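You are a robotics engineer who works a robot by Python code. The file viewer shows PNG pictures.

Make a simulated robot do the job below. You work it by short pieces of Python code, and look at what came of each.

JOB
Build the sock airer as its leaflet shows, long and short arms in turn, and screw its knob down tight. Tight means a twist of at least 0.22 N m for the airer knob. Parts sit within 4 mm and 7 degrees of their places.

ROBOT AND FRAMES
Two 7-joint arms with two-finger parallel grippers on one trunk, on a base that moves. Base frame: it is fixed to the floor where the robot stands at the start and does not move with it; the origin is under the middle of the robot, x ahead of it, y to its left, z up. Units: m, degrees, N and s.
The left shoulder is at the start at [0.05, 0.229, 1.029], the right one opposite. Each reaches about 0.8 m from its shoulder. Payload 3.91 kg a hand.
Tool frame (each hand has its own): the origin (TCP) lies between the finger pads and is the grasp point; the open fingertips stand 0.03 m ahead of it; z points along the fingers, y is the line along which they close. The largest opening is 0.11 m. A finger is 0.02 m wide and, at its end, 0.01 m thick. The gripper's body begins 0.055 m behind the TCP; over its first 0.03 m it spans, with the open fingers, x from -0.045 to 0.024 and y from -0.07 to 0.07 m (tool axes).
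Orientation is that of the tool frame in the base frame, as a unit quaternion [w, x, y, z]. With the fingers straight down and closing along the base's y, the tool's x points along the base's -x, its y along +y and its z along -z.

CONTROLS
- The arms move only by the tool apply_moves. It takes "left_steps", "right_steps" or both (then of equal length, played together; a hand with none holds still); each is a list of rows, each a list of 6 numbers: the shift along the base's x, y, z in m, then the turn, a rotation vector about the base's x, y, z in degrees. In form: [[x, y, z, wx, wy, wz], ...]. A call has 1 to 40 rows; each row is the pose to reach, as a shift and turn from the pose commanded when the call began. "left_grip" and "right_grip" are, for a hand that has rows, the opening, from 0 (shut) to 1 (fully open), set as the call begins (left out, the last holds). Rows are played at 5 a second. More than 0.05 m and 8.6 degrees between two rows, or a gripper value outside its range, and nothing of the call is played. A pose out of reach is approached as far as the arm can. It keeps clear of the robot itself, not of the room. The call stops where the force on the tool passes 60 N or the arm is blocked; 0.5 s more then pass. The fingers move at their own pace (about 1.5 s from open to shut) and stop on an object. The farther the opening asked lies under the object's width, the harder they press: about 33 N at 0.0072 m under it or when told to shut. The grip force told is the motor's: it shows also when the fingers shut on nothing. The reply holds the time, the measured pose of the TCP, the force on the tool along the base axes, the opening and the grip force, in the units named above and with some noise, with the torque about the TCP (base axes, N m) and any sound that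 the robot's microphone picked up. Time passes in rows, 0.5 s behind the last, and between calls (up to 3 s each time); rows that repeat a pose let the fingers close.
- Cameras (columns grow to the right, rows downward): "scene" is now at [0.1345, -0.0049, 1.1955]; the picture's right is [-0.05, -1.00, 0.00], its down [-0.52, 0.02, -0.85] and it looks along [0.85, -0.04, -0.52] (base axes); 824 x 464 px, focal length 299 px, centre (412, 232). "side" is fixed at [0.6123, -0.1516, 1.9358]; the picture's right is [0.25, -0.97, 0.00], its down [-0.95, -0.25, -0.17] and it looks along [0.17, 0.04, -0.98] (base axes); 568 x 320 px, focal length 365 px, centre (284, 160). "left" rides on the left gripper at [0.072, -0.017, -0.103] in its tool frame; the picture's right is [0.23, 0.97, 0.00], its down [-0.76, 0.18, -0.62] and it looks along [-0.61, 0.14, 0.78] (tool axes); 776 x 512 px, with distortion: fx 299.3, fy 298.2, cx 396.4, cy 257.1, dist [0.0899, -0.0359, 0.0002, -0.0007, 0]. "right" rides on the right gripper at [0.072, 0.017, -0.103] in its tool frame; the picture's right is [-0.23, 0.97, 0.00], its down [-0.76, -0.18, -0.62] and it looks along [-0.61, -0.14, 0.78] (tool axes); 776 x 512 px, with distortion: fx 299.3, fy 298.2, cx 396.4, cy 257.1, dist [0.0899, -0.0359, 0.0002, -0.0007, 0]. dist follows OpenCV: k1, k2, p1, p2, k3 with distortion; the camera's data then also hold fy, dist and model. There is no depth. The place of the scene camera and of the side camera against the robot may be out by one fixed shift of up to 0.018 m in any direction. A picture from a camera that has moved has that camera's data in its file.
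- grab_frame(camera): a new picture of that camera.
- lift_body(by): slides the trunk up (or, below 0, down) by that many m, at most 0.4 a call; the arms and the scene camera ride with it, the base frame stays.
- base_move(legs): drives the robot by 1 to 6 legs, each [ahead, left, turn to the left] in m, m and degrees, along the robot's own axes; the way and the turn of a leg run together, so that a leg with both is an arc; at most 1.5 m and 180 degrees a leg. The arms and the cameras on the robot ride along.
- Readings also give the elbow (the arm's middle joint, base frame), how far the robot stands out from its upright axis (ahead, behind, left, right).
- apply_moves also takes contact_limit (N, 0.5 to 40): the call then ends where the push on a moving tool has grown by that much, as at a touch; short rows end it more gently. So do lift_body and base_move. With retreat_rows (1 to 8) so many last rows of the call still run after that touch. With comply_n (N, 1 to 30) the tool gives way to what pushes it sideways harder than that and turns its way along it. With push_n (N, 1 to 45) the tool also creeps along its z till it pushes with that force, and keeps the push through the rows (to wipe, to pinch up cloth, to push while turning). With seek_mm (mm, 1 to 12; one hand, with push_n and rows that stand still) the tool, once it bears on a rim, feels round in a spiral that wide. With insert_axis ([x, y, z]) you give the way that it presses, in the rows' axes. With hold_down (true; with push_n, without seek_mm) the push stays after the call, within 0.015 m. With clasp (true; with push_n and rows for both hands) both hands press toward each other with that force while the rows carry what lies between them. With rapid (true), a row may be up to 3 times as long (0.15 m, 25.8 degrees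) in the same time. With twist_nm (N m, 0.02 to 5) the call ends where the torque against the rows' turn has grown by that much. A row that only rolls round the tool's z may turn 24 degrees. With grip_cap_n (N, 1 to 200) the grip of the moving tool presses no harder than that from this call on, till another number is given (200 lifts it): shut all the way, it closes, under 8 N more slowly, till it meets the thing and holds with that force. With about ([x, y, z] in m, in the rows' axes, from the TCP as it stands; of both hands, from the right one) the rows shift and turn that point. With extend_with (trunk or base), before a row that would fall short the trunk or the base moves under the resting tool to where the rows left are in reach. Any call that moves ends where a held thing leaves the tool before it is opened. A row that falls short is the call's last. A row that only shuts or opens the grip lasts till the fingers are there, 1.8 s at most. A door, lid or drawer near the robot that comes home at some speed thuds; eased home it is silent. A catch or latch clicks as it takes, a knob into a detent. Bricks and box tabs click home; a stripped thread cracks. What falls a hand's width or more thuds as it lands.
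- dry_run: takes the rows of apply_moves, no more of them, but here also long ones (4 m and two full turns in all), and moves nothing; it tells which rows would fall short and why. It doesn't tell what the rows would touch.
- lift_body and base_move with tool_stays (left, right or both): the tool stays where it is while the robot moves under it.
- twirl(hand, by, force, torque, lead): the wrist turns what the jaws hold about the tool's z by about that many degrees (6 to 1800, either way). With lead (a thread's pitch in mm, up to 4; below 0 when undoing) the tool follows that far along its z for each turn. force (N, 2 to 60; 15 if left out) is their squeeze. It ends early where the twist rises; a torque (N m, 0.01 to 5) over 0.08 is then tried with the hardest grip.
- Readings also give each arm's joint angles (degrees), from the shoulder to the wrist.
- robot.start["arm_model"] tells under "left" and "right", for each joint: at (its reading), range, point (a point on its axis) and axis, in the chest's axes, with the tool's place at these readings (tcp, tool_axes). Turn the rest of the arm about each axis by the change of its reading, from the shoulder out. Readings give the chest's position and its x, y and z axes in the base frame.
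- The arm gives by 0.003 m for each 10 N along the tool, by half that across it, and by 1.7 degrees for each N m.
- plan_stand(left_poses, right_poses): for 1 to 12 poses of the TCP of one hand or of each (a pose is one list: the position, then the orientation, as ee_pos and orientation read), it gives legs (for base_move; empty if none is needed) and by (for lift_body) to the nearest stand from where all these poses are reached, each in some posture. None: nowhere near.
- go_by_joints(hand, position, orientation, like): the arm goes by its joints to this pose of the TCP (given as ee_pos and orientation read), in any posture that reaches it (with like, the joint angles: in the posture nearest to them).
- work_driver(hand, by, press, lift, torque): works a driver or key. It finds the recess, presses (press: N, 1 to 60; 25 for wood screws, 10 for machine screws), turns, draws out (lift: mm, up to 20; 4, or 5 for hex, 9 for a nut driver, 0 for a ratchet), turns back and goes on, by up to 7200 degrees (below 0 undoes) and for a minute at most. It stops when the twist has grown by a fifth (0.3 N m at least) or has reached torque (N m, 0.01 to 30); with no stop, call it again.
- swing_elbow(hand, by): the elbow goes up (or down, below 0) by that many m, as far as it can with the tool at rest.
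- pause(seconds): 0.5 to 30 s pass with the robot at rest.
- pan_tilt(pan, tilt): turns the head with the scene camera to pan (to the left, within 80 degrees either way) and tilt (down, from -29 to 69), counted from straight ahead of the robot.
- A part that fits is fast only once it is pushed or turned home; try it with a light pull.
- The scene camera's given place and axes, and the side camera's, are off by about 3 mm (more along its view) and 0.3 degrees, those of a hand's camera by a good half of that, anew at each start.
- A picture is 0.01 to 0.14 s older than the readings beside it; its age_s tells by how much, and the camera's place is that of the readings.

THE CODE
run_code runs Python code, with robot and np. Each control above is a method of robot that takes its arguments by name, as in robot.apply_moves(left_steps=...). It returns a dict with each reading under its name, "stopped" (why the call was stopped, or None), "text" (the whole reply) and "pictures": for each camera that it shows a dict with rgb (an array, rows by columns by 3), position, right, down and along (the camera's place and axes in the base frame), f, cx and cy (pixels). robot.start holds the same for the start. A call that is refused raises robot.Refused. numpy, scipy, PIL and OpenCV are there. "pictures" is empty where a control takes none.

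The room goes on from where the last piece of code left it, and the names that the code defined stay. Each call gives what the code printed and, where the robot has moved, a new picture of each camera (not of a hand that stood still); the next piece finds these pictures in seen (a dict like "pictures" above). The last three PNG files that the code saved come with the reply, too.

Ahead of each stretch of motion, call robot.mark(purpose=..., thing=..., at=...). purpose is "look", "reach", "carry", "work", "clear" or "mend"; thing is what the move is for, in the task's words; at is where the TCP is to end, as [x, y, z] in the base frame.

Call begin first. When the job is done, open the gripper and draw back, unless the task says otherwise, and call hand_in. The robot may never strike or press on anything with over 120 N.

Request:
begin()

```text
The code runs in /workdir/runs/start0.
time: 0.0
left_ee_pos: [0.3465, 0.0633, 1.1271]
left_orientation: [0.0, 0.001, 1.0, 0.0]
left_force: [-0.5, 0.6, 0.2]
left_ft_torque: [-0.02, -0.01, -0.02]
left_width: 0.1101
left_gripper_force: 0.0
left_joint angles: [119.6, 21.8, -71.0, 93.8, -57.4, 115.2, -95.8]
left_elbow: [0.3062, 0.3284, 1.18]
right_ee_pos: [0.3627, -0.2052, 1.1131]
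right_orientation: [0.001, 0.0, 1.0, 0.0]
right_force: [0.2, -0.1, 0.2]
right_ft_torque: [0.01, -0.01, -0.01]
right_width: 0.1098
right_gripper_force: 0.0
right_joint angles: [125.8, 46.2, -83.0, 101.7, -56.3, 115.2, -115.2]
right_elbow: [0.2344, -0.4394, 1.1651]
trunk travel left (down, up): [-0.249, 0.254]
robot x, y, heading: [-0.001, -0.0001, -0.2]
stands out: [0.408, 0.295, 0.393, 0.504]
chest position: [0.0004, -0.0005, 1.0286]
chest axes: [[1.0, 0.0, 0.0], [0.0, 1.0, 0.0], [0.0, 0.0, 1.0]]
head pan, tilt: [-2.6, 31.3]
at 0 s; pictures: scene, right, left, side
```

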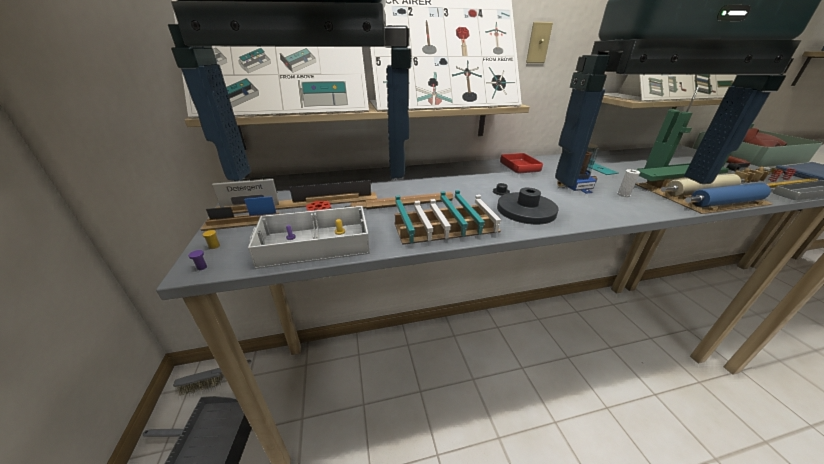

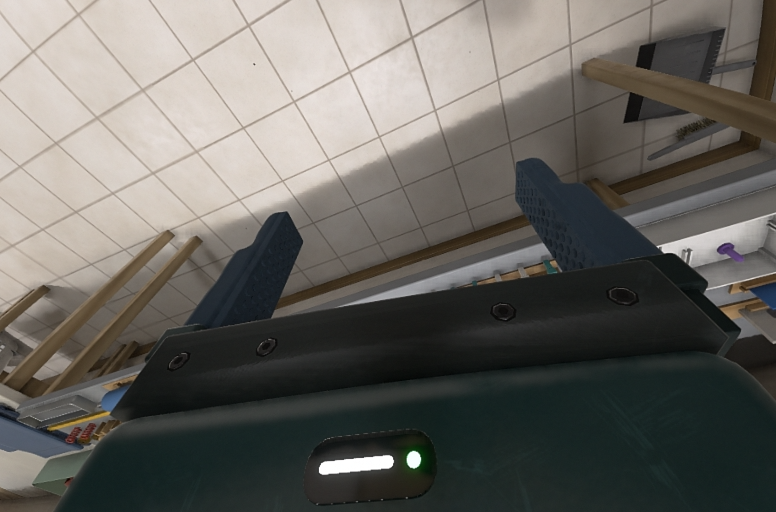

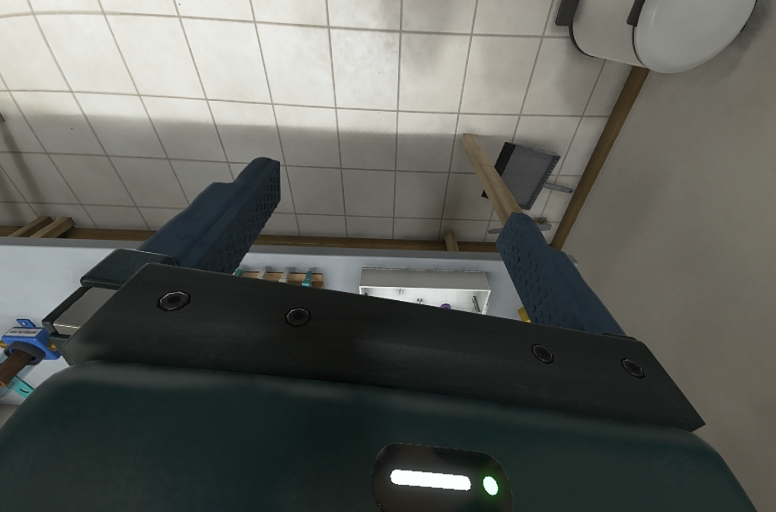

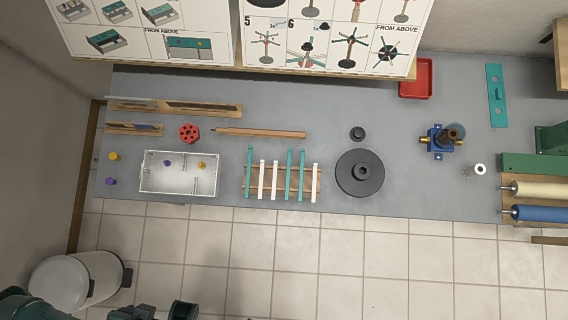

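```python
from PIL import Image
import cv2
print(robot.start.keys())
P=robot.start['pictures']
for k,v in P.items():
    print(k,{a:(b if a!='rgb' else b.shape) for a,b in v.items()})
def crop(p,box,s,name):
    im=Image.fromarray(p['rgb'] if isinstance(p,dict) else p).crop(box)
    im=im.resize((int(im.width*s),int(im.height*s)),Image.LANCZOS); im.save(name)
crop(P['scene'],(360,0,540,120),6,'a.png')
crop(P['side'],(230,0,440,90),6,'b.png')
crop(P['side'],(170,105,400,215),6,'c.png')
print(robot.start['arm_model'])
```

```text
dict_keys(['stopped', 'text', 'time', 'left_ee_pos', 'left_orientation', 'left_force', 'left_ft_torque', 'left_width', 'left_gripper_force', 'left_joint angles', 'left_elbow', 'right_ee_pos', 'right_orientation', 'right_force', 'right_ft_torque', 'right_width', 'right_gripper_force', 'right_joint angles', 'right_elbow', 'trunk travel left (down, up)', 'robot x, y, heading', 'stands out', 'chest position', 'chest axes', 'head pan, tilt', 'pictures', 'arm_model'])
scene {'position': array([ 0.1345, -0.0049,  1.1955]), 'right': array([-0.0459, -0.9989,  0.    ]), 'down': array([-0.5193,  0.0238, -0.8543]), 'along': array([ 0.8534, -0.0392, -0.5198]), 'f': 299.1, 'cx': 412.0, 'cy': 232.0, 'age_s': 0.03, 'rgb': (464, 824, 3)}
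right {'position': array([ 0.2911, -0.1867,  1.2146]), 'right': array([ 0.2274,  0.9738, -0.0016]), 'down': array([ 0.762 , -0.1769,  0.623 ]), 'along': array([ 0.6064, -0.1428, -0.7822]), 'f': 299.3, 'cx': 396.4, 'cy': 257.1, 'fy': 298.2, 'dist': array([ 0.0899, -0.0359,  0.0002, -0.0007,  0.    ]), 'model': 'radial', 'age_s': 0.055, 'rgb': (512, 776, 3)}
left {'position': array([0.2721, 0.0446, 1.2319]), 'right': array([-2.270e-01,  9.739e-01, -3.000e-04]), 'down': array([0.7624, 0.1779, 0.6221]), 'along': array([ 0.6059,  0.141 , -0.783 ]), 'f': 299.3, 'cx': 396.4, 'cy': 257.1, 'fy': 298.2, 'dist': array([ 0.0899, -0.0359,  0.0002, -0.0007,  0.    ]), 'model': 'radial', 'age_s': 0.036, 'rgb': (512, 776, 3)}
side {'position': array([ 0.6123, -0.1516,  1.9358]), 'right': array([ 0.2513, -0.9679,  0.    ]), 'down': array([-0.9531, -0.2475, -0.1744]), 'along': array([ 0.1688,  0.0438, -0.9847]), 'f': 364.7, 'cx': 284.0, 'cy': 160.0, 'age_s': 0.047, 'rgb': (320, 568, 3)}
{'left': {'at': [119.58, 21.81, -70.99, 93.78, -57.4, 115.16, -95.78], 'range': [[-66.0, 170.0], [-23.0, 147.0], [-147.0, 147.0], [2.0, 144.0], [-164.0, 164.0], [-115.0, 115.0], [-172.0, 172.0]], 'point': [[0.05, 0.1646, 0.0], [0.05, 0.229, 0.0], [0.1251, 0.2636, 0.0426], [0.3032, 0.3266, 0.1512], [0.3282, 0.2465, 0.2018], [0.3468, 0.0628, 0.2886], [0.3468, 0.0628, 0.2336]], 'axis': [[0.0, -1.0, 0.0], [-0.4937, 0.0, 0.8697], [-0.8074, -0.3716, -0.4583], [0.572, -0.3025, -0.7624], [-0.0912, 0.9003, -0.4256], [0.9949, 0.1007, -0.0001], [0.0001, 0.0004, 1.0]], 'slides': [False, False, False, False, False, False, False], 'tcp': [0.3468, 0.0627, 0.0986], 'tool_axes': [[-1.0, -0.0001, 0.0001], [-0.0001, 1.0, -0.0004], [-0.0001, -0.0004, -1.0]]}, 'right': {'at': [125.81, 46.21, -82.96, 101.68, -56.35, 115.16, -115.2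], 'range': [[-66.0, 170.0], [-23.0, 147.0], [-147.0, 147.0], [2.0, 144.0], [-164.0, 164.0], [-115.0, 115.0], [-172.0, 172.0]], 'point': [[0.05, -0.1646, 0.0], [0.05, -0.229, 0.0], [0.1022, -0.2961, 0.0377], [0.2342, -0.439, 0.1359], [0.2842, -0.3718, 0.1868], [0.3628, -0.2047, 0.2736], [0.3628, -0.2047, 0.2186]], 'axis': [[0.0, -1.0, 0.0], [0.5851, 0.0, -0.811], [0.5613, -0.7218, 0.4049], [-0.6524, -0.0848, 0.7531], [0.3851, 0.8188, 0.4257], [-0.9049, 0.4257, -0.0001], [0.0004, 0.0005, -1.0]], 'slides': [False, False, False, False, False, False, False], 'tcp': [0.3628, -0.2047, 0.0836], 'tool_axes': [[-1.0, -0.0002, -0.0004], [-0.0002, 1.0, 0.0005], [0.0004, 0.0005, -1.0]]}}
at 0 s; pictures: a.png, b.png, c.png
```

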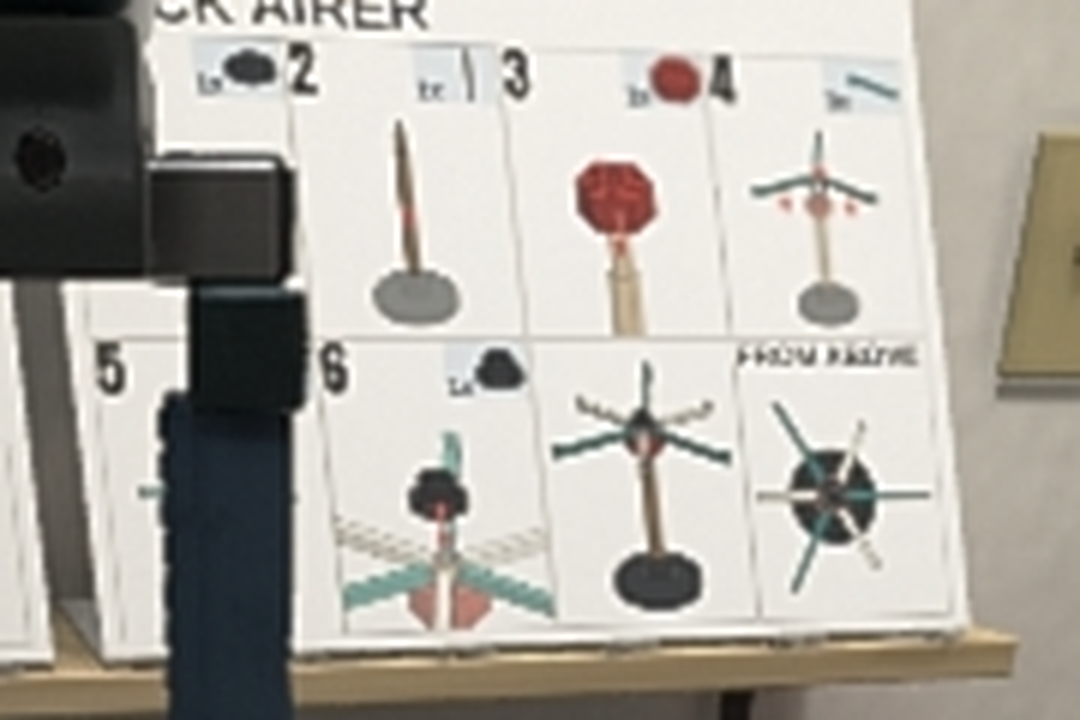

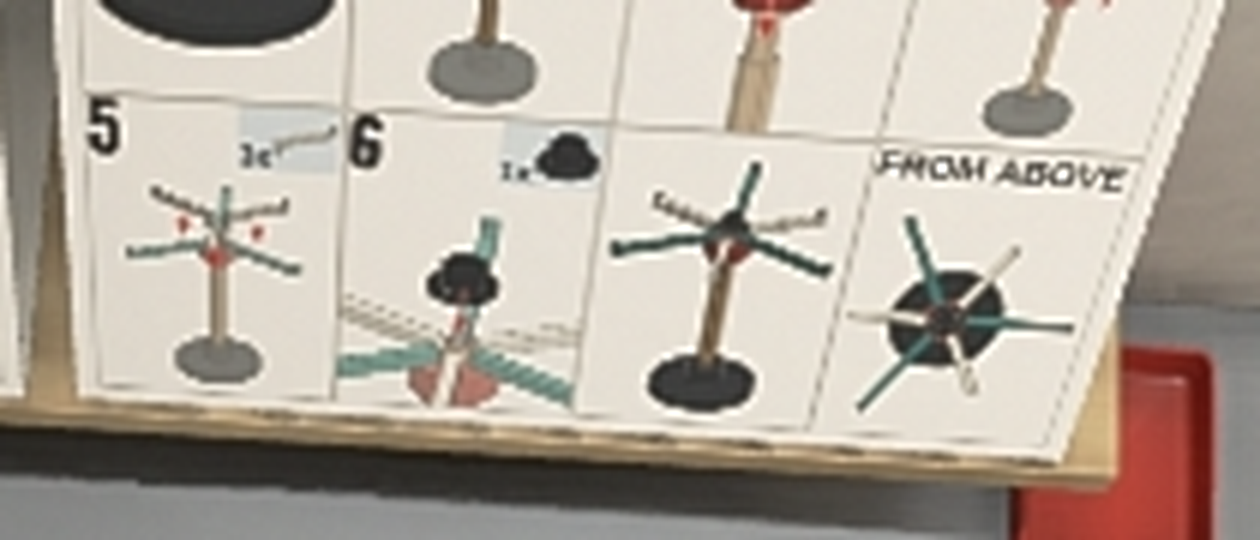

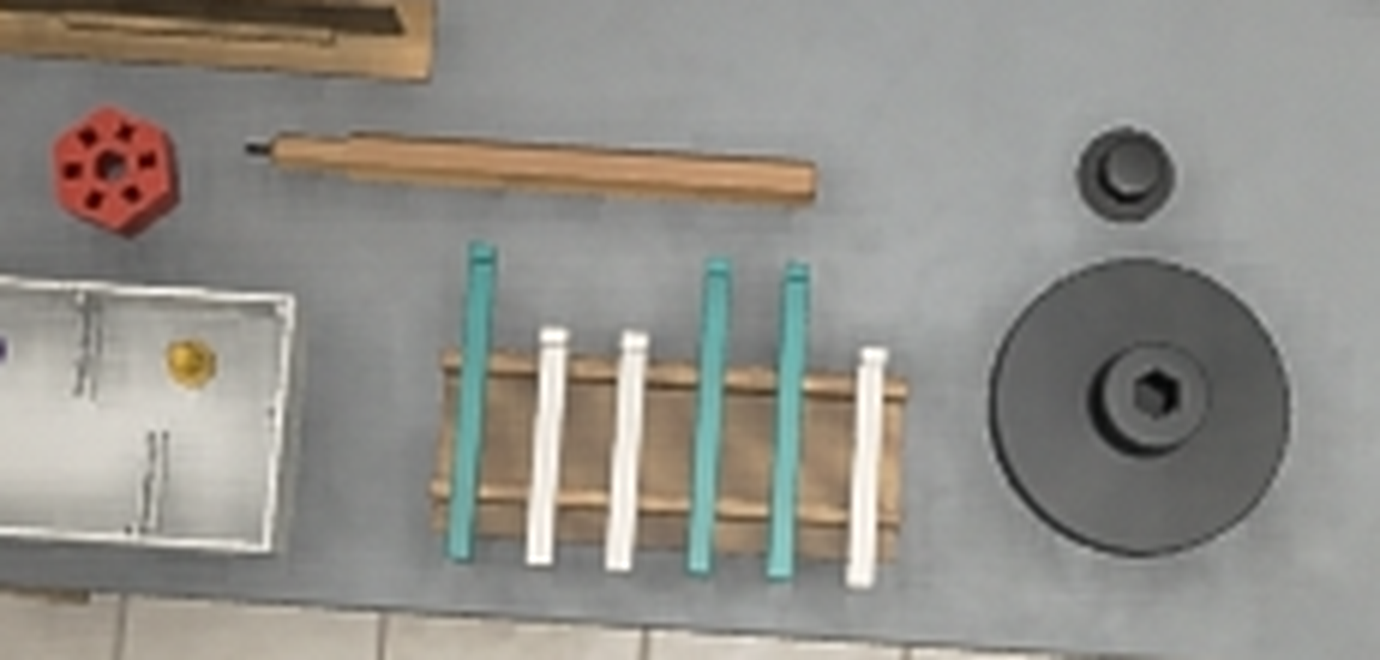

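```python
def avg(cam,n=8):
    ps=[robot.grab_frame(camera=cam) for _ in range(n)]
    ps=[(p['pictures'][cam] if 'pictures' in p else p) for p in ps]
    p=dict(ps[-1]); p['rgb']=np.mean([q['rgb'].astype(float) for q in ps],0).round().astype(np.uint8)
    return p
r=robot.grab_frame(camera='scene'); print(r.keys()); print(r['text'])
S0=avg('scene'); D0=avg('side')
crop(S0,(290,165,440,255),9,'a.png')
crop(S0,(420,165,570,255),9,'b.png')
crop(D0,(170,110,330,210),8,'c.png')
```

```text
dict_keys(['stopped', 'text', 'taken', 'pictures'])
taken
at 0 s; pictures: a.png, b.png, c.png
```

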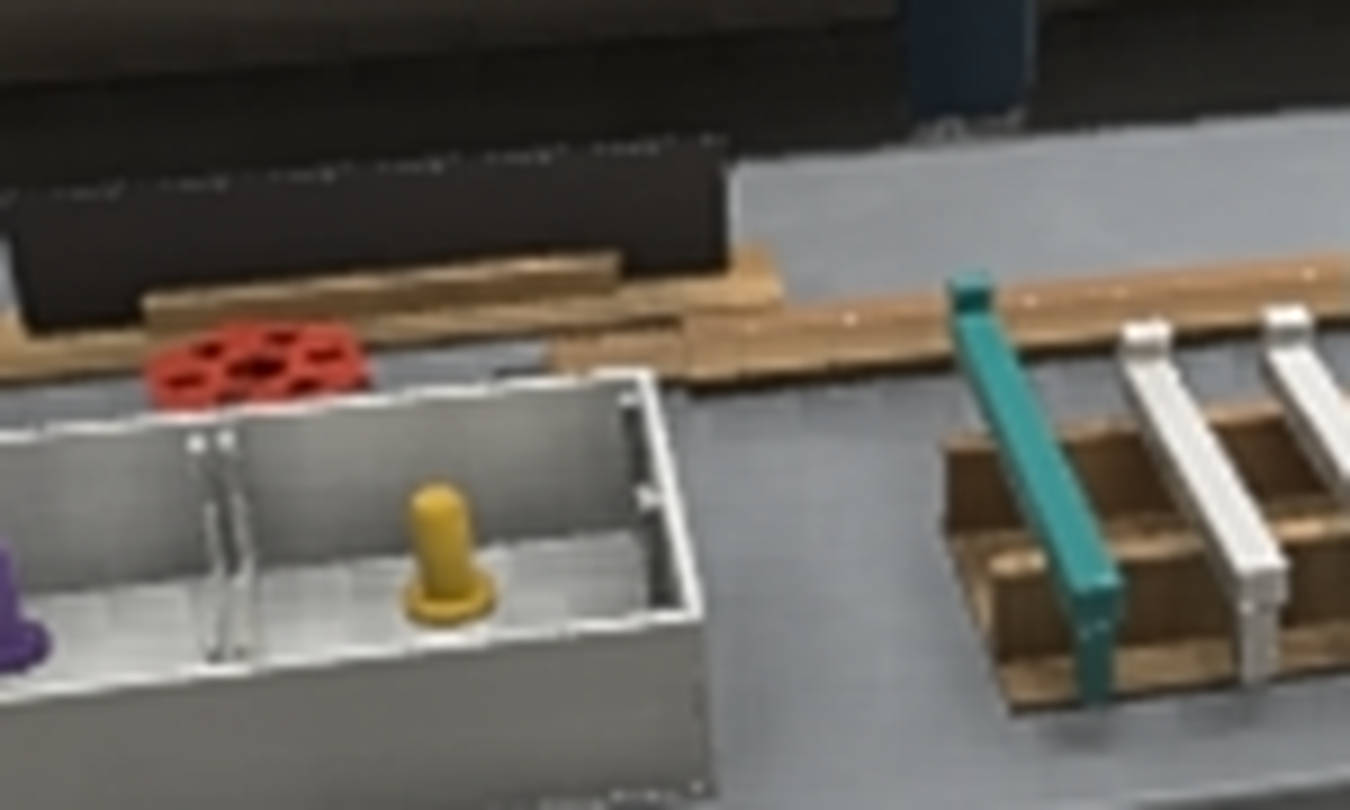

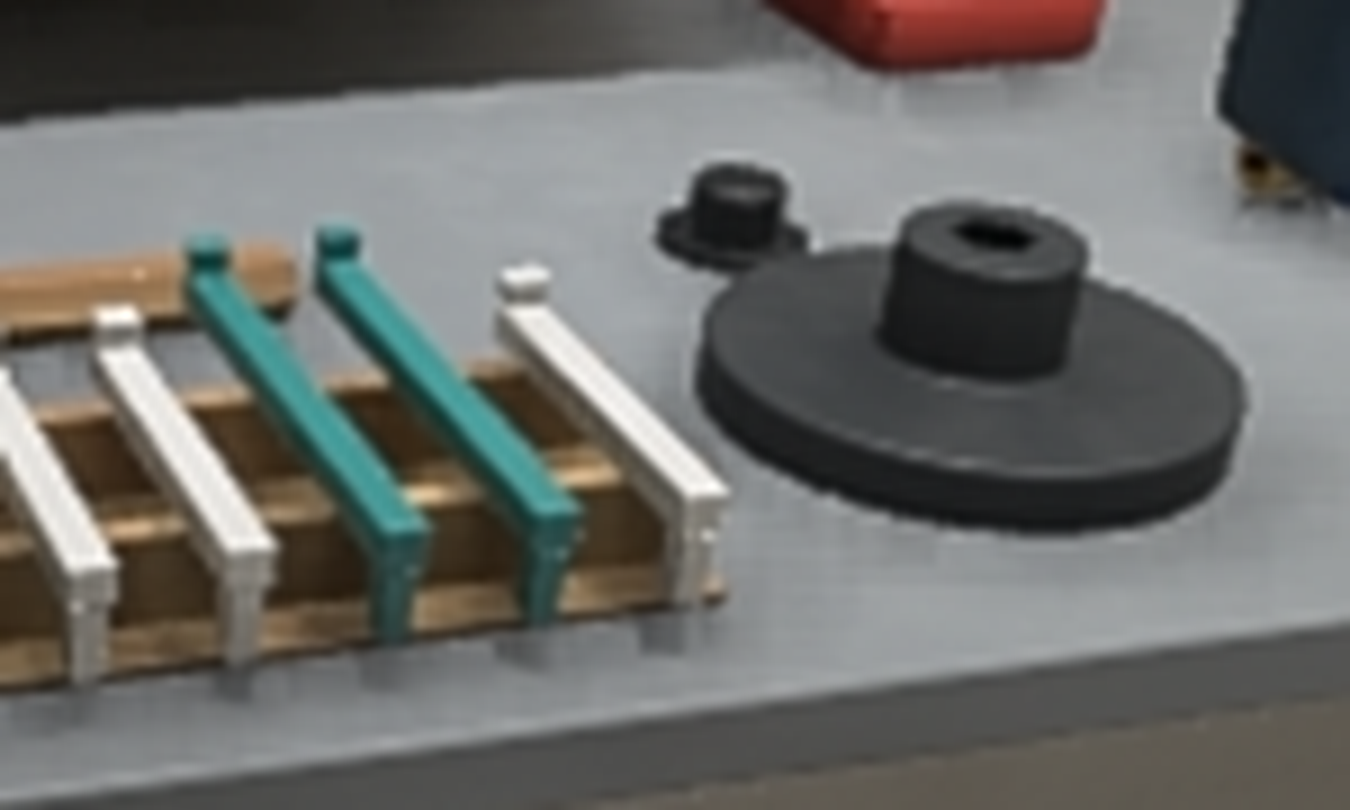

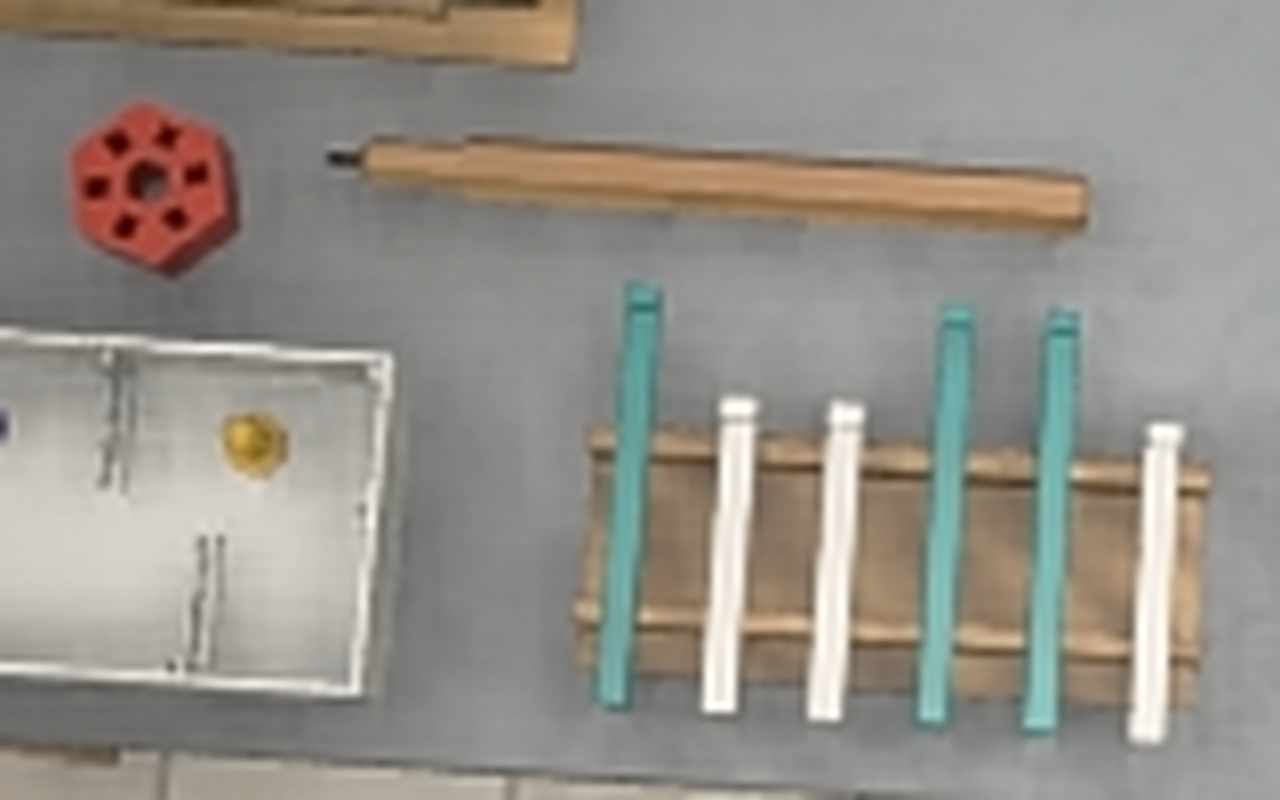

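```python
from scipy.spatial.transform import Rotation as Rot
np.set_printoptions(precision=4,suppress=True,linewidth=160)
def camR(p): 
    M=np.array([p['right'],p['down'],p['along']]).T
    U,_,Vt=np.linalg.svd(M); return U@Vt
def Kmat(p): return np.array([[p['f'],0,p['cx']],[0,p.get('fy',p['f']),p['cy']],[0,0,1.]])
def ray(p,u,v):
    if 'dist' in p:
        x,y=cv2.undistortPointsIter(np.array([[[u,v]]],float),Kmat(p),np.array(p['dist'],float),None,None,(3,50,1e-9))[0,0]
    else: x,y=(u-p['cx'])/p['f'],(v-p['cy'])/p['f']
    d=camR(p)@np.array([x,y,1.]); return np.array(p['position'],float),d/np.linalg.norm(d)
def proj(p,X):
    X=np.atleast_2d(np.array(X,float)); c=(X-p['position'])@camR(p)
    x=c[:,0]/c[:,2]; y=c[:,1]/c[:,2]
    if 'dist' in p:
        k1,k2,p1,p2,k3=p['dist']; r2=x*x+y*y; s=1+k1*r2+k2*r2*r2+k3*r2**3
        x,y=x*s+2*p1*x*y+p2*(r2+2*x*x), y*s+p1*(r2+2*y*y)+2*p2*x*y
    return np.c_[p['f']*x+p['cx'],p.get('fy',p['f'])*y+p['cy']]
def onz(p,u,v,z):
    o,d=ray(p,u,v); return o+d*(z-o[2])/d[2]
def tri(*obs):
    A=np.zeros((3,3));b=np.zeros(3);rs=[ray(*o) for o in obs]
    for o,d in rs:
        M=np.eye(3)-np.outer(d,d);A+=M;b+=M@o
    X=np.linalg.solve(A,b)
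    return X,[round(float(np.linalg.norm(np.cross(X-o,d))),4) for o,d in rs]
def uv(box,s,x,y): return (box[0]+x/s-0.5,box[1]+y/s-0.5)
A=lambda x,y:(S0,*uv((290,165),9,x,y)); B=lambda x,y:(S0,*uv((420,165),9,x,y)); C=lambda x,y:(D0,*uv((170,110),8,x,y)); C0=lambda x,y:(D0,*uv((170,105),6,x,y))
for n,o in dict(hub=(A(256,367),C(150,181)),socket=(B(993,234),C0(1157,393)),knobtop=(B(740,183),C0(1128,168)),
   a1tip=(A(970,280),C(643,292)),a1root=(A(1096,587),C(613,705)),a6tip=(B(525,273),C(1166,432)),a6root=(B(705,492),C(1146,740)),
   rackFL=(A(1010,712),C(578,668)),rackFR=(B(725,598),C(1195,708)),studtip=(A(495,375),C(328,157)),poleend=(B(293,280),C(1088,203))).items():
    print(n,*tri(*o))
```

```text
hub [0.805  0.1956 0.8703] [0.0004, 0.0004]
socket [ 0.8192 -0.3327  0.8928] [0.0011, 0.0011]
knobtop [ 0.9337 -0.3     0.8617] [0.0019, 0.0019]
a1tip [0.8064 0.0011 0.8915] [0.0009, 0.0009]
a1root [ 0.6589 -0.0271  0.8816] [0.0004, 0.0004]
a6tip [ 0.8039 -0.1968  0.8906] [0.0013, 0.0013]
a6root [ 0.6947 -0.2164  0.8818] [0.0008, 0.0008]
rackFL [ 0.6707 -0.0064  0.8405] [0.001, 0.001]
rackFR [ 0.7143 -0.2338  0.8397] [0.0007, 0.0007]
studtip [0.8345 0.1378 0.852 ] [0.0009, 0.0009]
poleend [ 0.89   -0.1491  0.8507] [0.0018, 0.0018]
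at 0 s; pictures: none, as the robot has not moved
```

```python
crop(S0,(150,0,700,320),2.5,'a.png')
crop(D0,(60,0,568,250),2.7,'b.png')
crop(D0,(325,118,395,205),11,'c.png')
```

```text
at 0 s; pictures: a.png, b.png, c.png
```

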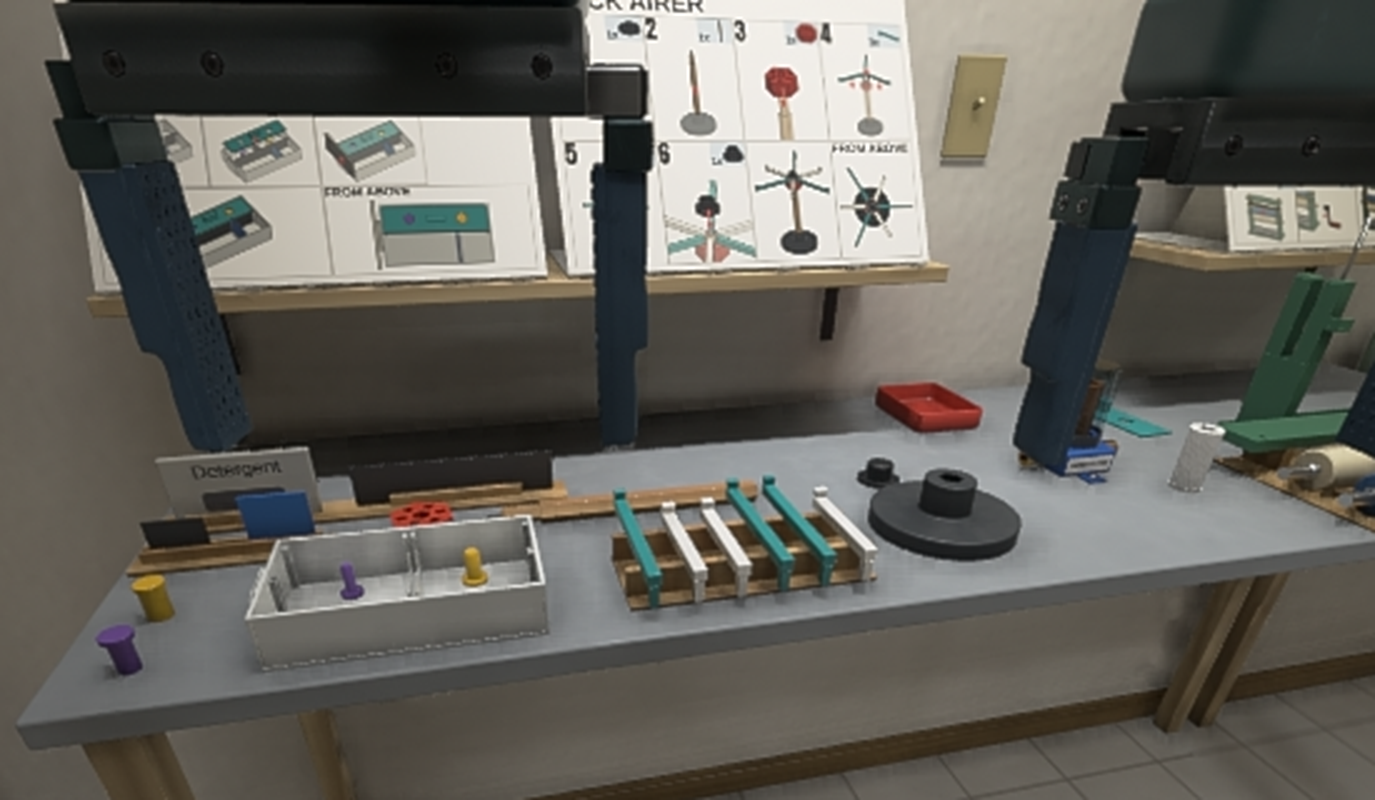

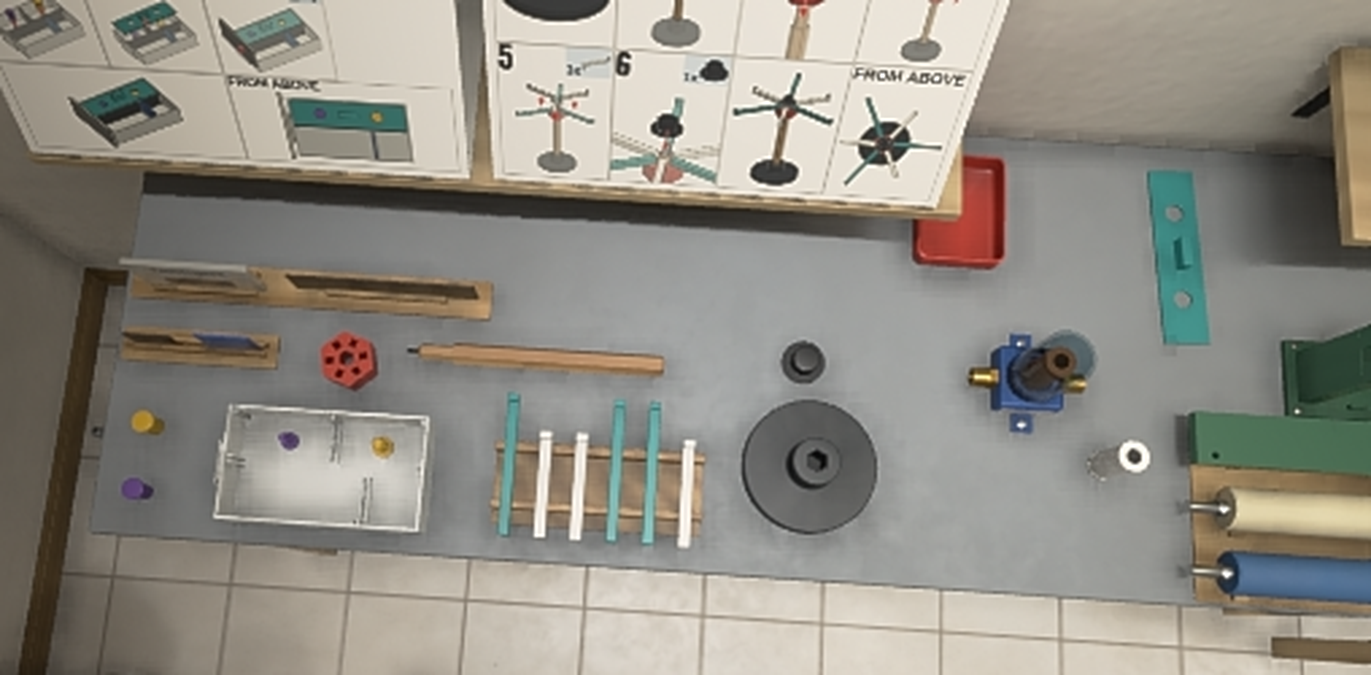

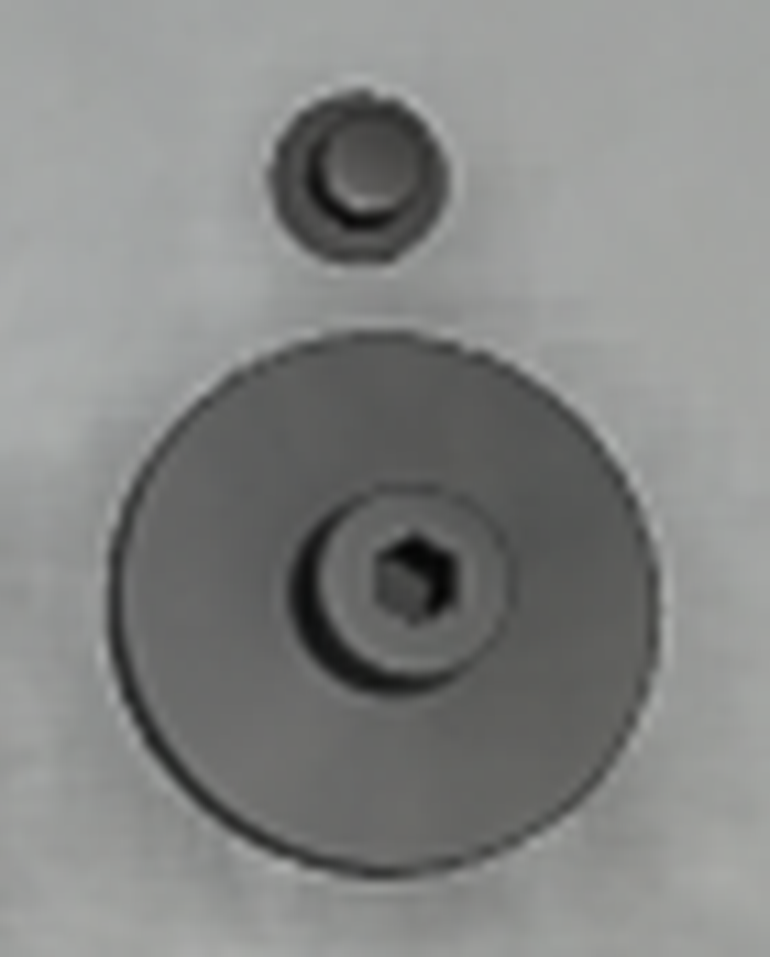

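```python
A2=lambda x,y:(S0,*uv((150,0),2.5,x,y)); B2=lambda x,y:(D0,*uv((60,0),2.7,x,y)); C2=lambda x,y:(D0,*uv((325,118),11,x,y))
print('corner',*tri(A2(18,725),B2(91,532)))
print('shelfR',*tri(A2(948,267),B2(961,210)))
print('shelfL',*tri(A2(88,302),B2(30,155)))
ZT=0.838
e1=onz(*B2(91,532),ZT); e2=onz(*B2(1190,603),ZT); print(e1,e2)
ang=np.degrees(np.arctan2(*(e1-e2)[[1,0]]))-90; print('ang',ang)
e1s=onz(*A2(18,725),ZT); e2s=onz(*A2(1370,541),ZT); print(e1s,e2s,np.degrees(np.arctan2(*(e1s-e2s)[[1,0]]))-90)
TA=np.radians(10.8); U=np.array([np.cos(TA),np.sin(TA),0]); V=np.array([-np.sin(TA),np.cos(TA),0]); Z=np.array([0,0,1.])
RT=np.array([U,V,Z]).T
T=lambda X: np.array(X)@RT
W=lambda *x: RT@np.array(x if len(x)==3 else x[0],float)
for n,X in dict(edge1=e1,edge2=e2,shelfR=tri(A2(948,267),B2(961,210))[0],wall=onz(*B2(1100,145),ZT),hub=[0.805,0.1956,0.8703],socket=[0.8192,-0.3327,0.8928],knob=[0.9337,-0.3,0.8617],
 stud=onz(*C(328,157),.849),top=onz(*C(364,160),.849),shoulder=onz(*C(465,165),.849),end=onz(*C(1088,203),.849),
 boxBR=onz(*C(392,353),.89),boxFR=onz(*C(360,695),.89),panelR=tri(A2(551,452),B2(476,284))[0],valve=onz(*B2(970,377),.86),valvetop=onz(*B2(1060,360),.95)).items(): print(n,T(X))
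print('box',T(tri(A(648,372),C(392,353))[0]))
for i,(a,b) in enumerate([((613,707),(643,284)),((719,714),(739,398)),((825,720),(847,404)),((933,727),(958,303)),((1039,732),(1063,311)),((1146,742),(1166,424))]):
    print('arm',i,T(onz(*C(*a),.8818)),T(onz(*C(*b),.891)))
hx=[T(onz(*C2(*q),.8928)) for q in [(413,530),(457,551),(460,602),(417,628),(375,604),(373,556)]]
c=np.mean(hx,0); print(c,[(round(np.linalg.norm(h-c),4),round(np.degrees(np.arctan2((h-c)[1],(h-c)[0])),1)) for h in hx])
hx=[T(onz(*C(*q),.8703)) for q in [(141,99),(216,131),(224,212),(154,264),(75,230),(70,148)]]
c=np.mean(hx,0); print(c,[(round(np.linalg.norm(h-c),4),round(np.degrees(np.arctan2((h-c)[1],(h-c)[0])),1)) for h in hx])
hx=[T(onz(*C(*q),.8703)) for q in [(167,135),(197,173),(175,217),(125,226),(95,187),(117,143)]]
c=np.mean(hx,0); print(c,[(round(np.linalg.norm(h-c),4),round(np.degrees(np.arctan2((h-c)[1],(h-c)[0])),1)) for h in hx])
print('base d',np.linalg.norm(onz(*C2(122,600),.855)-onz(*C2(661,600),.855)),'boss',np.linalg.norm(onz(*C2(317,580),.893)-onz(*C2(515,580),.893)))
print('knob',np.linalg.norm(onz(*C2(270,178),.842)-onz(*C2(449,178),.842)),np.linalg.norm(onz(*C2(323,165),.862)-onz(*C2(422,165),.862)))
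```

```text
corner [0.5488 0.4234 0.838 ] [0.0006, 0.0006]
shelfR [ 1.0546 -0.3857  1.0551] [0.0023, 0.0023]
shelfL [0.8861 0.4885 1.0559] [0.0004, 0.0004]
[0.5486 0.4239 0.838 ] [ 0.7785 -0.7712  0.838 ]
ang 10.888658026773442
[0.5488 0.4226 0.838 ] [ 0.7664 -0.7549  0.838 ] 10.472695360777223
edge1 [0.6183 0.3136 0.838 ]
edge2 [ 0.6202 -0.9034  0.838 ]
shelfR [ 0.9637 -0.5765  1.0551]
wall [ 1.1546 -0.8165  0.838 ]
hub [0.8274 0.0413 0.8703]
socket [ 0.7423 -0.4803  0.8928]
knob [ 0.8609 -0.4696  0.8617]
stud [ 0.8464 -0.0194  0.849 ]
top [ 0.8462 -0.0333  0.849 ]
shoulder [ 0.8467 -0.0722  0.849 ]
end [ 0.8474 -0.3117  0.849 ]
boxBR [ 0.7642 -0.0594  0.89  ]
boxFR [ 0.6394 -0.06    0.89  ]
panelR [ 0.9165 -0.0972  0.8884]
valve [ 0.8539 -0.6539  0.86  ]
valvetop [ 0.8545 -0.7138  0.95  ]
box [ 0.7644 -0.06    0.8876]
arm 0 [ 0.6415 -0.1498  0.8818] [ 0.7957 -0.1488  0.891 ]
arm 1 [ 0.6415 -0.1881  0.8818] [ 0.7557 -0.1871  0.891 ]
arm 2 [ 0.6419 -0.2263  0.8818] [ 0.756  -0.2265  0.891 ]
arm 3 [ 0.6419 -0.2653  0.8818] [ 0.7961 -0.2644  0.891 ]
arm 4 [ 0.6426 -0.3034  0.8818] [ 0.7957 -0.3029  0.891 ]
arm 5 [ 0.6416 -0.342   0.8818] [ 0.7563 -0.3426  0.891 ]
[ 0.7427 -0.4793  0.8928] [(np.float64(0.0129), np.float64(4.9)), (np.float64(0.0133), np.float64(-52.9)), (np.float64(0.013), np.float64(-115.1)), (np.float64(0.0131), np.float64(-177.1)), (np.float64(0.0129), np.float64(125.5)), (np.float64(0.0126), np.float64(65.4))]
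[0.8276 0.0429 0.8703] [(np.float64(0.0319), np.float64(10.2)), (np.float64(0.0317), np.float64(-49.0)), (np.float64(0.032), np.float64(-108.6)), (np.float64(0.0324), np.float64(-168.8)), (np.float64(0.0323), np.float64(130.1)), (np.float64(0.032), np.float64(70.6))]
[0.8277 0.0432 0.8703] [(np.float64(0.0189), np.float64(-18.4)), (np.float64(0.0193), np.float64(-78.0)), (np.float64(0.0183), np.float64(-137.3)), (np.float64(0.0191), np.float64(162.0)), (np.float64(0.0192), np.float64(101.7)), (np.float64(0.0185), np.float64(42.6))]
base d 0.14661620190275973 boss 0.05201104229899843
knob 0.05020627632347075 0.027275847269268357
at 0 s; pictures: none, as the robot has not moved
```

```python
from scipy.optimize import least_squares
AM=robot.start['arm_model']
def fk(hand,q):
    m=AM[hand]; R=np.eye(3); t=np.zeros(3); pts=[]
    for i in range(7):
        p=np.array(m['point'][i]); a=np.array(m['axis'][i]); a=a/np.linalg.norm(a)
        pts.append(R@p+t)
        Ri=Rot.from_rotvec(a*np.radians(q[i]-m['at'][i])).as_matrix()
        t=t+R@(p-Ri@p); R=R@Ri
    return R@np.array(m['tcp'])+t, R@np.array(m['tool_axes']).T, np.array(pts)
def ik(hand,p,R,q0,w=0.002):
    rg=np.array(AM[hand]['range']); q0=np.clip(np.array(q0,float),rg[:,0]+1,rg[:,1]-1)
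    def f(q):
        a,b,_=fk(hand,q); return np.r_[(a-p)*100,Rot.from_matrix(b@R.T).as_rotvec()*20,(q-q0)*w]
    s=least_squares(f,q0,bounds=(rg[:,0],rg[:,1]))
    a,b,pts=fk(hand,s.x)
    return s.x,np.linalg.norm(a-p),np.degrees(Rot.from_matrix(b@R.T).magnitude()),pts
Rz=lambda d:Rot.from_euler('z',d,degrees=True).as_matrix()
Rx=lambda d:Rot.from_euler('x',d,degrees=True).as_matrix()
Ry=lambda d:Rot.from_euler('y',d,degrees=True).as_matrix()
DOWN=np.diag([-1.,1,-1])
def test(hand,stand,p,R,q0):
    q,e,ea,pts=ik(hand,np.array(p)-stand,R,q0); print(hand,np.round(p,3),q.round(0),round(e,4),round(ea,1),'elbow',(pts[3]+stand).round(3)); return q
print(fk('left',[0]*7)); print(fk('right',[0]*7)[:2])
st1=np.array([0.32,-0.15,1.25]); st2=np.array([0.32,-0.47,1.25])
qn=[40,40,-50,80,-40,70,-40]
for yaw in (-90,90): test('right',st1,[0.8465,-0.19,0.87],Rz(yaw)@DOWN,qn)
for yaw in (-48,12,72,132): test('left',st1,[0.828,0.043,0.885],Rz(yaw)@DOWN,qn)
HOR=np.array([[0,0,1.],[0,-1,0],[1,0,0]]).T  # x up, z ahead
for az in (35,-25,95): test('right',st2,[0.73,-0.49,0.985],Rz(az)@HOR,[0,30,-30,100,0,0,0])
for yaw in (0,180):
  for v in (-0.15,-0.34): test('left',st2,[0.665,v,0.90],Rz(yaw)@DOWN,qn[:6]+[-140 if yaw==0 else 40])
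for yaw in range(-25,336,60): test('left',st2,np.array([0.7425,-0.48,1.19])+Rz(yaw)@[0.035,0,0],Rz(yaw)@DOWN,[90,20,-70,60,-40,100,yaw-120])
test('left',st2,[0.861,-0.47,0.875],Rz(90)@DOWN,qn)
L0=avg('left',4);R0=avg('right',4)
crop(L0,(220,230,560,330),4,'a.png'); crop(R0,(400,170,776,320),3.6,'b.png')
```

```text
(array([ 0.0502,  0.2291, -0.7999]), array([[-1.    , -0.0002,  0.0001],
       [-0.0002,  1.    ,  0.0001],
       [-0.0001,  0.0001, -1.    ]]), array([[ 0.05  ,  0.1646,  0.    ],
       [ 0.05  ,  0.229 ,  0.    ],
       [ 0.05  ,  0.229 , -0.093 ],
       [ 0.0701,  0.229 , -0.31  ],
       [ 0.0501,  0.2291, -0.4059],
       [ 0.0501,  0.2291, -0.6099],
       [ 0.0501,  0.2291, -0.6649]]))
(array([ 0.05  , -0.2289, -0.8   ]), array([[-1.    , -0.0001, -0.    ],
       [-0.0001,  1.    ,  0.0002],
       [ 0.    ,  0.0002, -1.    ]]))
right [ 0.846 -0.19   0.87 ] [  70.   10.  -92.   61. -105.   75.  -37.] 0.0 0.0 elbow [ 0.659 -0.411  1.141]
right [ 0.846 -0.19   0.87 ] [  59.    8.  -73.   61. -122.   85.  139.] 0.0 0.0 elbow [ 0.639 -0.404  1.097]
left [0.828 0.043 0.885] [ 45.  28. -51.  80.  50. -95. -11.] 0.0 0.0 elbow [0.579 0.211 1.062]
left [0.828 0.043 0.885] [  68.   35.  -88.   80. -107.   77. -121.] 0.0 0.0 elbow [0.615 0.242 1.15 ]
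left [0.828 0.043 0.885] [  65.   35.  -83.   80. -109.   79.  -62.] 0.0 0.0 elbow [0.611 0.241 1.14 ]
left [0.828 0.043 0.885] [  62.   35.  -78.   80. -112.   81.   -3.] 0.0 0.0 elbow [0.606 0.239 1.127]
right [ 0.73  -0.49   0.985] [ 12.  35. -60. 118. -60. -29. -93.] 0.0 0.0 elbow [ 0.433 -0.864  0.995]
right [ 0.73  -0.49   0.985] [  -0.   -6.  -54.   97.  -92.  -78. -102.] 0.0 0.0 elbow [ 0.38  -0.649  0.944]
right [ 0.73  -0.49   0.985] [ 25.  31. -45.  90. -49.  58. -92.] 0.0 0.0 elbow [ 0.499 -0.848  1.01 ]
left [ 0.665 -0.15   0.9  ] [  37.   71.  -61.  118. -115.   78. -134.] 0.0 0.0 elbow [0.448 0.046 1.161]
left [ 0.665 -0.34   0.9  ] [  50.   40.  -76.  118. -123.   92. -107.] 0.0 0.0 elbow [ 0.564 -0.057  1.091]
left [ 0.665 -0.15   0.9  ] [  37.   71.  -61.  118. -115.   78.   46.] 0.0 0.0 elbow [0.448 0.046 1.161]
left [ 0.665 -0.34   0.9  ] [  50.   40.  -76.  118. -123.   92.   73.] 0.0 0.0 elbow [ 0.564 -0.057  1.091]
left [ 0.774 -0.495  1.19 ] [ 106.    8.  -88.   79.  -75.   97. -132.] 0.0 0.0 elbow [ 0.667 -0.217  1.338]
left [ 0.771 -0.46   1.19 ] [105.  14. -87.  85. -75.  98. -72.] 0.0 0.0 elbow [ 0.664 -0.183  1.333]
left [ 0.739 -0.445  1.19 ] [105.  19. -84.  95. -75.  99.  -7.] 0.0 0.0 elbow [ 0.659 -0.16   1.329]
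left [ 0.711 -0.465  1.19 ] [106.  16. -84.  99. -74.  98.  59.] 0.0 0.0 elbow [ 0.661 -0.172  1.333]
left [ 0.714 -0.5    1.19 ] [107.  10. -85.  93. -73.  96. 119.] 0.0 0.0 elbow [ 0.665 -0.206  1.34 ]
left [ 0.746 -0.515  1.19 ] [111.   6. -92.  83. -69.  92. 172.] 0.0 0.0 elbow [ 0.66  -0.227  1.36 ]
left [ 0.774 -0.495  1.19 ] [ 145.   -8. -147.   81.   -4.   63.  172.] 0.0055 18.7 elbow [ 0.56  -0.295  1.49 ]
left [ 0.861 -0.47   0.875] [  72.    0.  -95.   49. -101.   74.  -39.] 0.0 0.0 elbow [ 0.664 -0.26   1.15 ]
at 0 s; pictures: a.png, b.png
```

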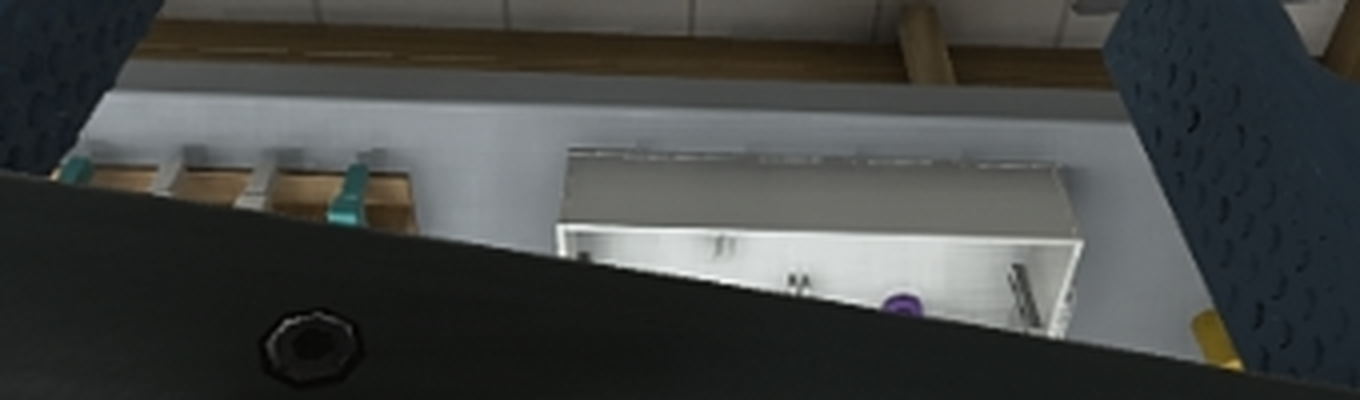

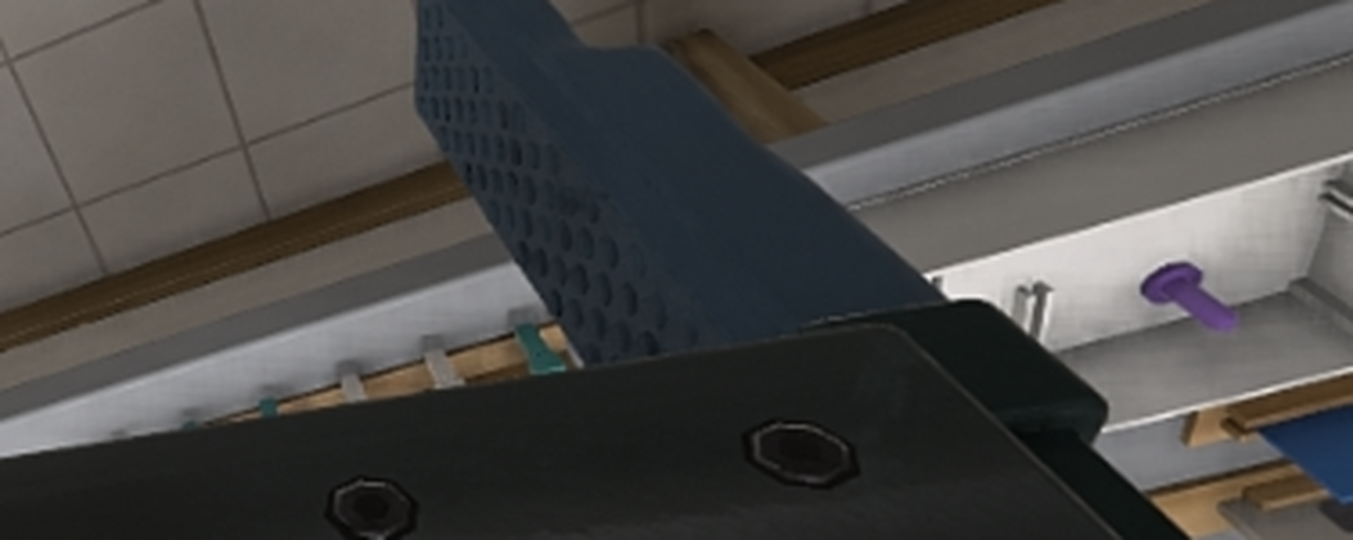

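```python
LL=lambda x,y:(L0,*uv((220,230),4,x,y)); RR=lambda x,y:(R0,*uv((400,170),3.6,x,y))
pts={'rackFL':(tri(A(1010,712),C(578,668))[0],[LL(409,173)]),
 'a1root':(tri(A(1096,587),C(613,707))[0],[LL(346,213)]),
 'boxFRtop':(tri(A(700,618),C(361,697))[0],[LL(557,225)]),
 'boxFLtop':(tri(A2(246,620),B2(213,517))[0],[LL(1084,241)]),
 'purple':(tri(A2(351,591),B2(291,440))[0],[RR(1172,285)]),
}
Am=np.zeros((3,3));bm=np.zeros(3)
for n,(X,obs) in pts.items():
    for o in obs:
        oo,d=ray(*o); M=np.eye(3)-np.outer(d,d); print(n,T(X),proj(o[0],X),np.round(o[1:],1),M@(oo-X)); Am+=M;bm+=M@(oo-X)
sh=np.linalg.solve(Am,bm); print(sh,T(sh))
def q2R(q): return Rot.from_quat([q[1],q[2],q[3],q[0]]).as_matrix()
def R2q(R): x=Rot.from_matrix(R).as_quat(); return [float(x[3]),float(x[0]),float(x[1]),float(x[2])]
from PIL import ImageDraw
def overlay(p,box,s,name,polys=(),pts=(),gamma=1.0):
    rgb=p['rgb']
    if gamma!=1: rgb=(255*(rgb/255.)**gamma).astype(np.uint8)
    im=Image.fromarray(rgb).crop(box); im=im.resize((int(im.width*s),int(im.height*s)),Image.LANCZOS); d=ImageDraw.Draw(im)
    f=lambda X:(proj(p,X)+0.5-np.array(box[:2]))*s
    for pl in polys: d.line([tuple(x) for x in f(pl)],fill=(255,255,0),width=1)
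    for X in pts:
        x,y=f(X)[0]; d.line([(x-5,y),(x+5,y)],fill=(0,255,0)); d.line([(x,y-5),(x,y+5)],fill=(0,255,0))
    im.save(name)
def fingers(r,h):
    p=np.array(r[h+'_ee_pos']);R=q2R(r[h+'_orientation']);w=r[h+'_width']/2;out=[]
    for s in (-1,1):
        out.append([p+R@np.array(x) for x in [(-.01,s*w,0),(-.01,s*w,.03),(.01,s*w,.03),(.01,s*w,0),(.01,s*w,.03),(.01,s*(w+.01),.03),(-.01,s*(w+.01),.03),(-.01,s*w,.03)]])
    return out
overlay(S0,(160,0,824,200),2.1,'a.png',fingers(robot.start,'left')+fingers(robot.start,'right'))
overlay(L0,(120,120,660,340),2.5,'b.png',fingers(robot.start,'left'))
overlay(R0,(120,120,660,340),2.5,'c.png',fingers(robot.start,'right'))
```

```text
rackFL [ 0.6576 -0.132   0.8405] [[318.3149 285.63  ]] [321.8 272.8] [-0.0172  0.0015 -0.0163]
a1root [ 0.6414 -0.1501  0.882 ] [[300.6852 295.832 ]] [306.  282.8] [-0.0154  0.0039 -0.0163]
boxFRtop [ 0.6387 -0.0605  0.8882] [[355.0782 298.661 ]] [358.8 285.8] [-0.0156  0.0021 -0.0152]
boxFLtop [0.6407 0.1584 0.8877] [[487.3686 303.2664]] [490.5 289.8] [-0.0179  0.0015 -0.0145]
purple [0.7348 0.1014 0.8468] [[731.7189 263.4623]] [725.1 248.7] [-0.0155 -0.0016 -0.0177]
[-0.0132  0.0025 -0.0193] [-0.0125  0.0049 -0.0193]
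at 0 s; pictures: a.png, b.png, c.png
```

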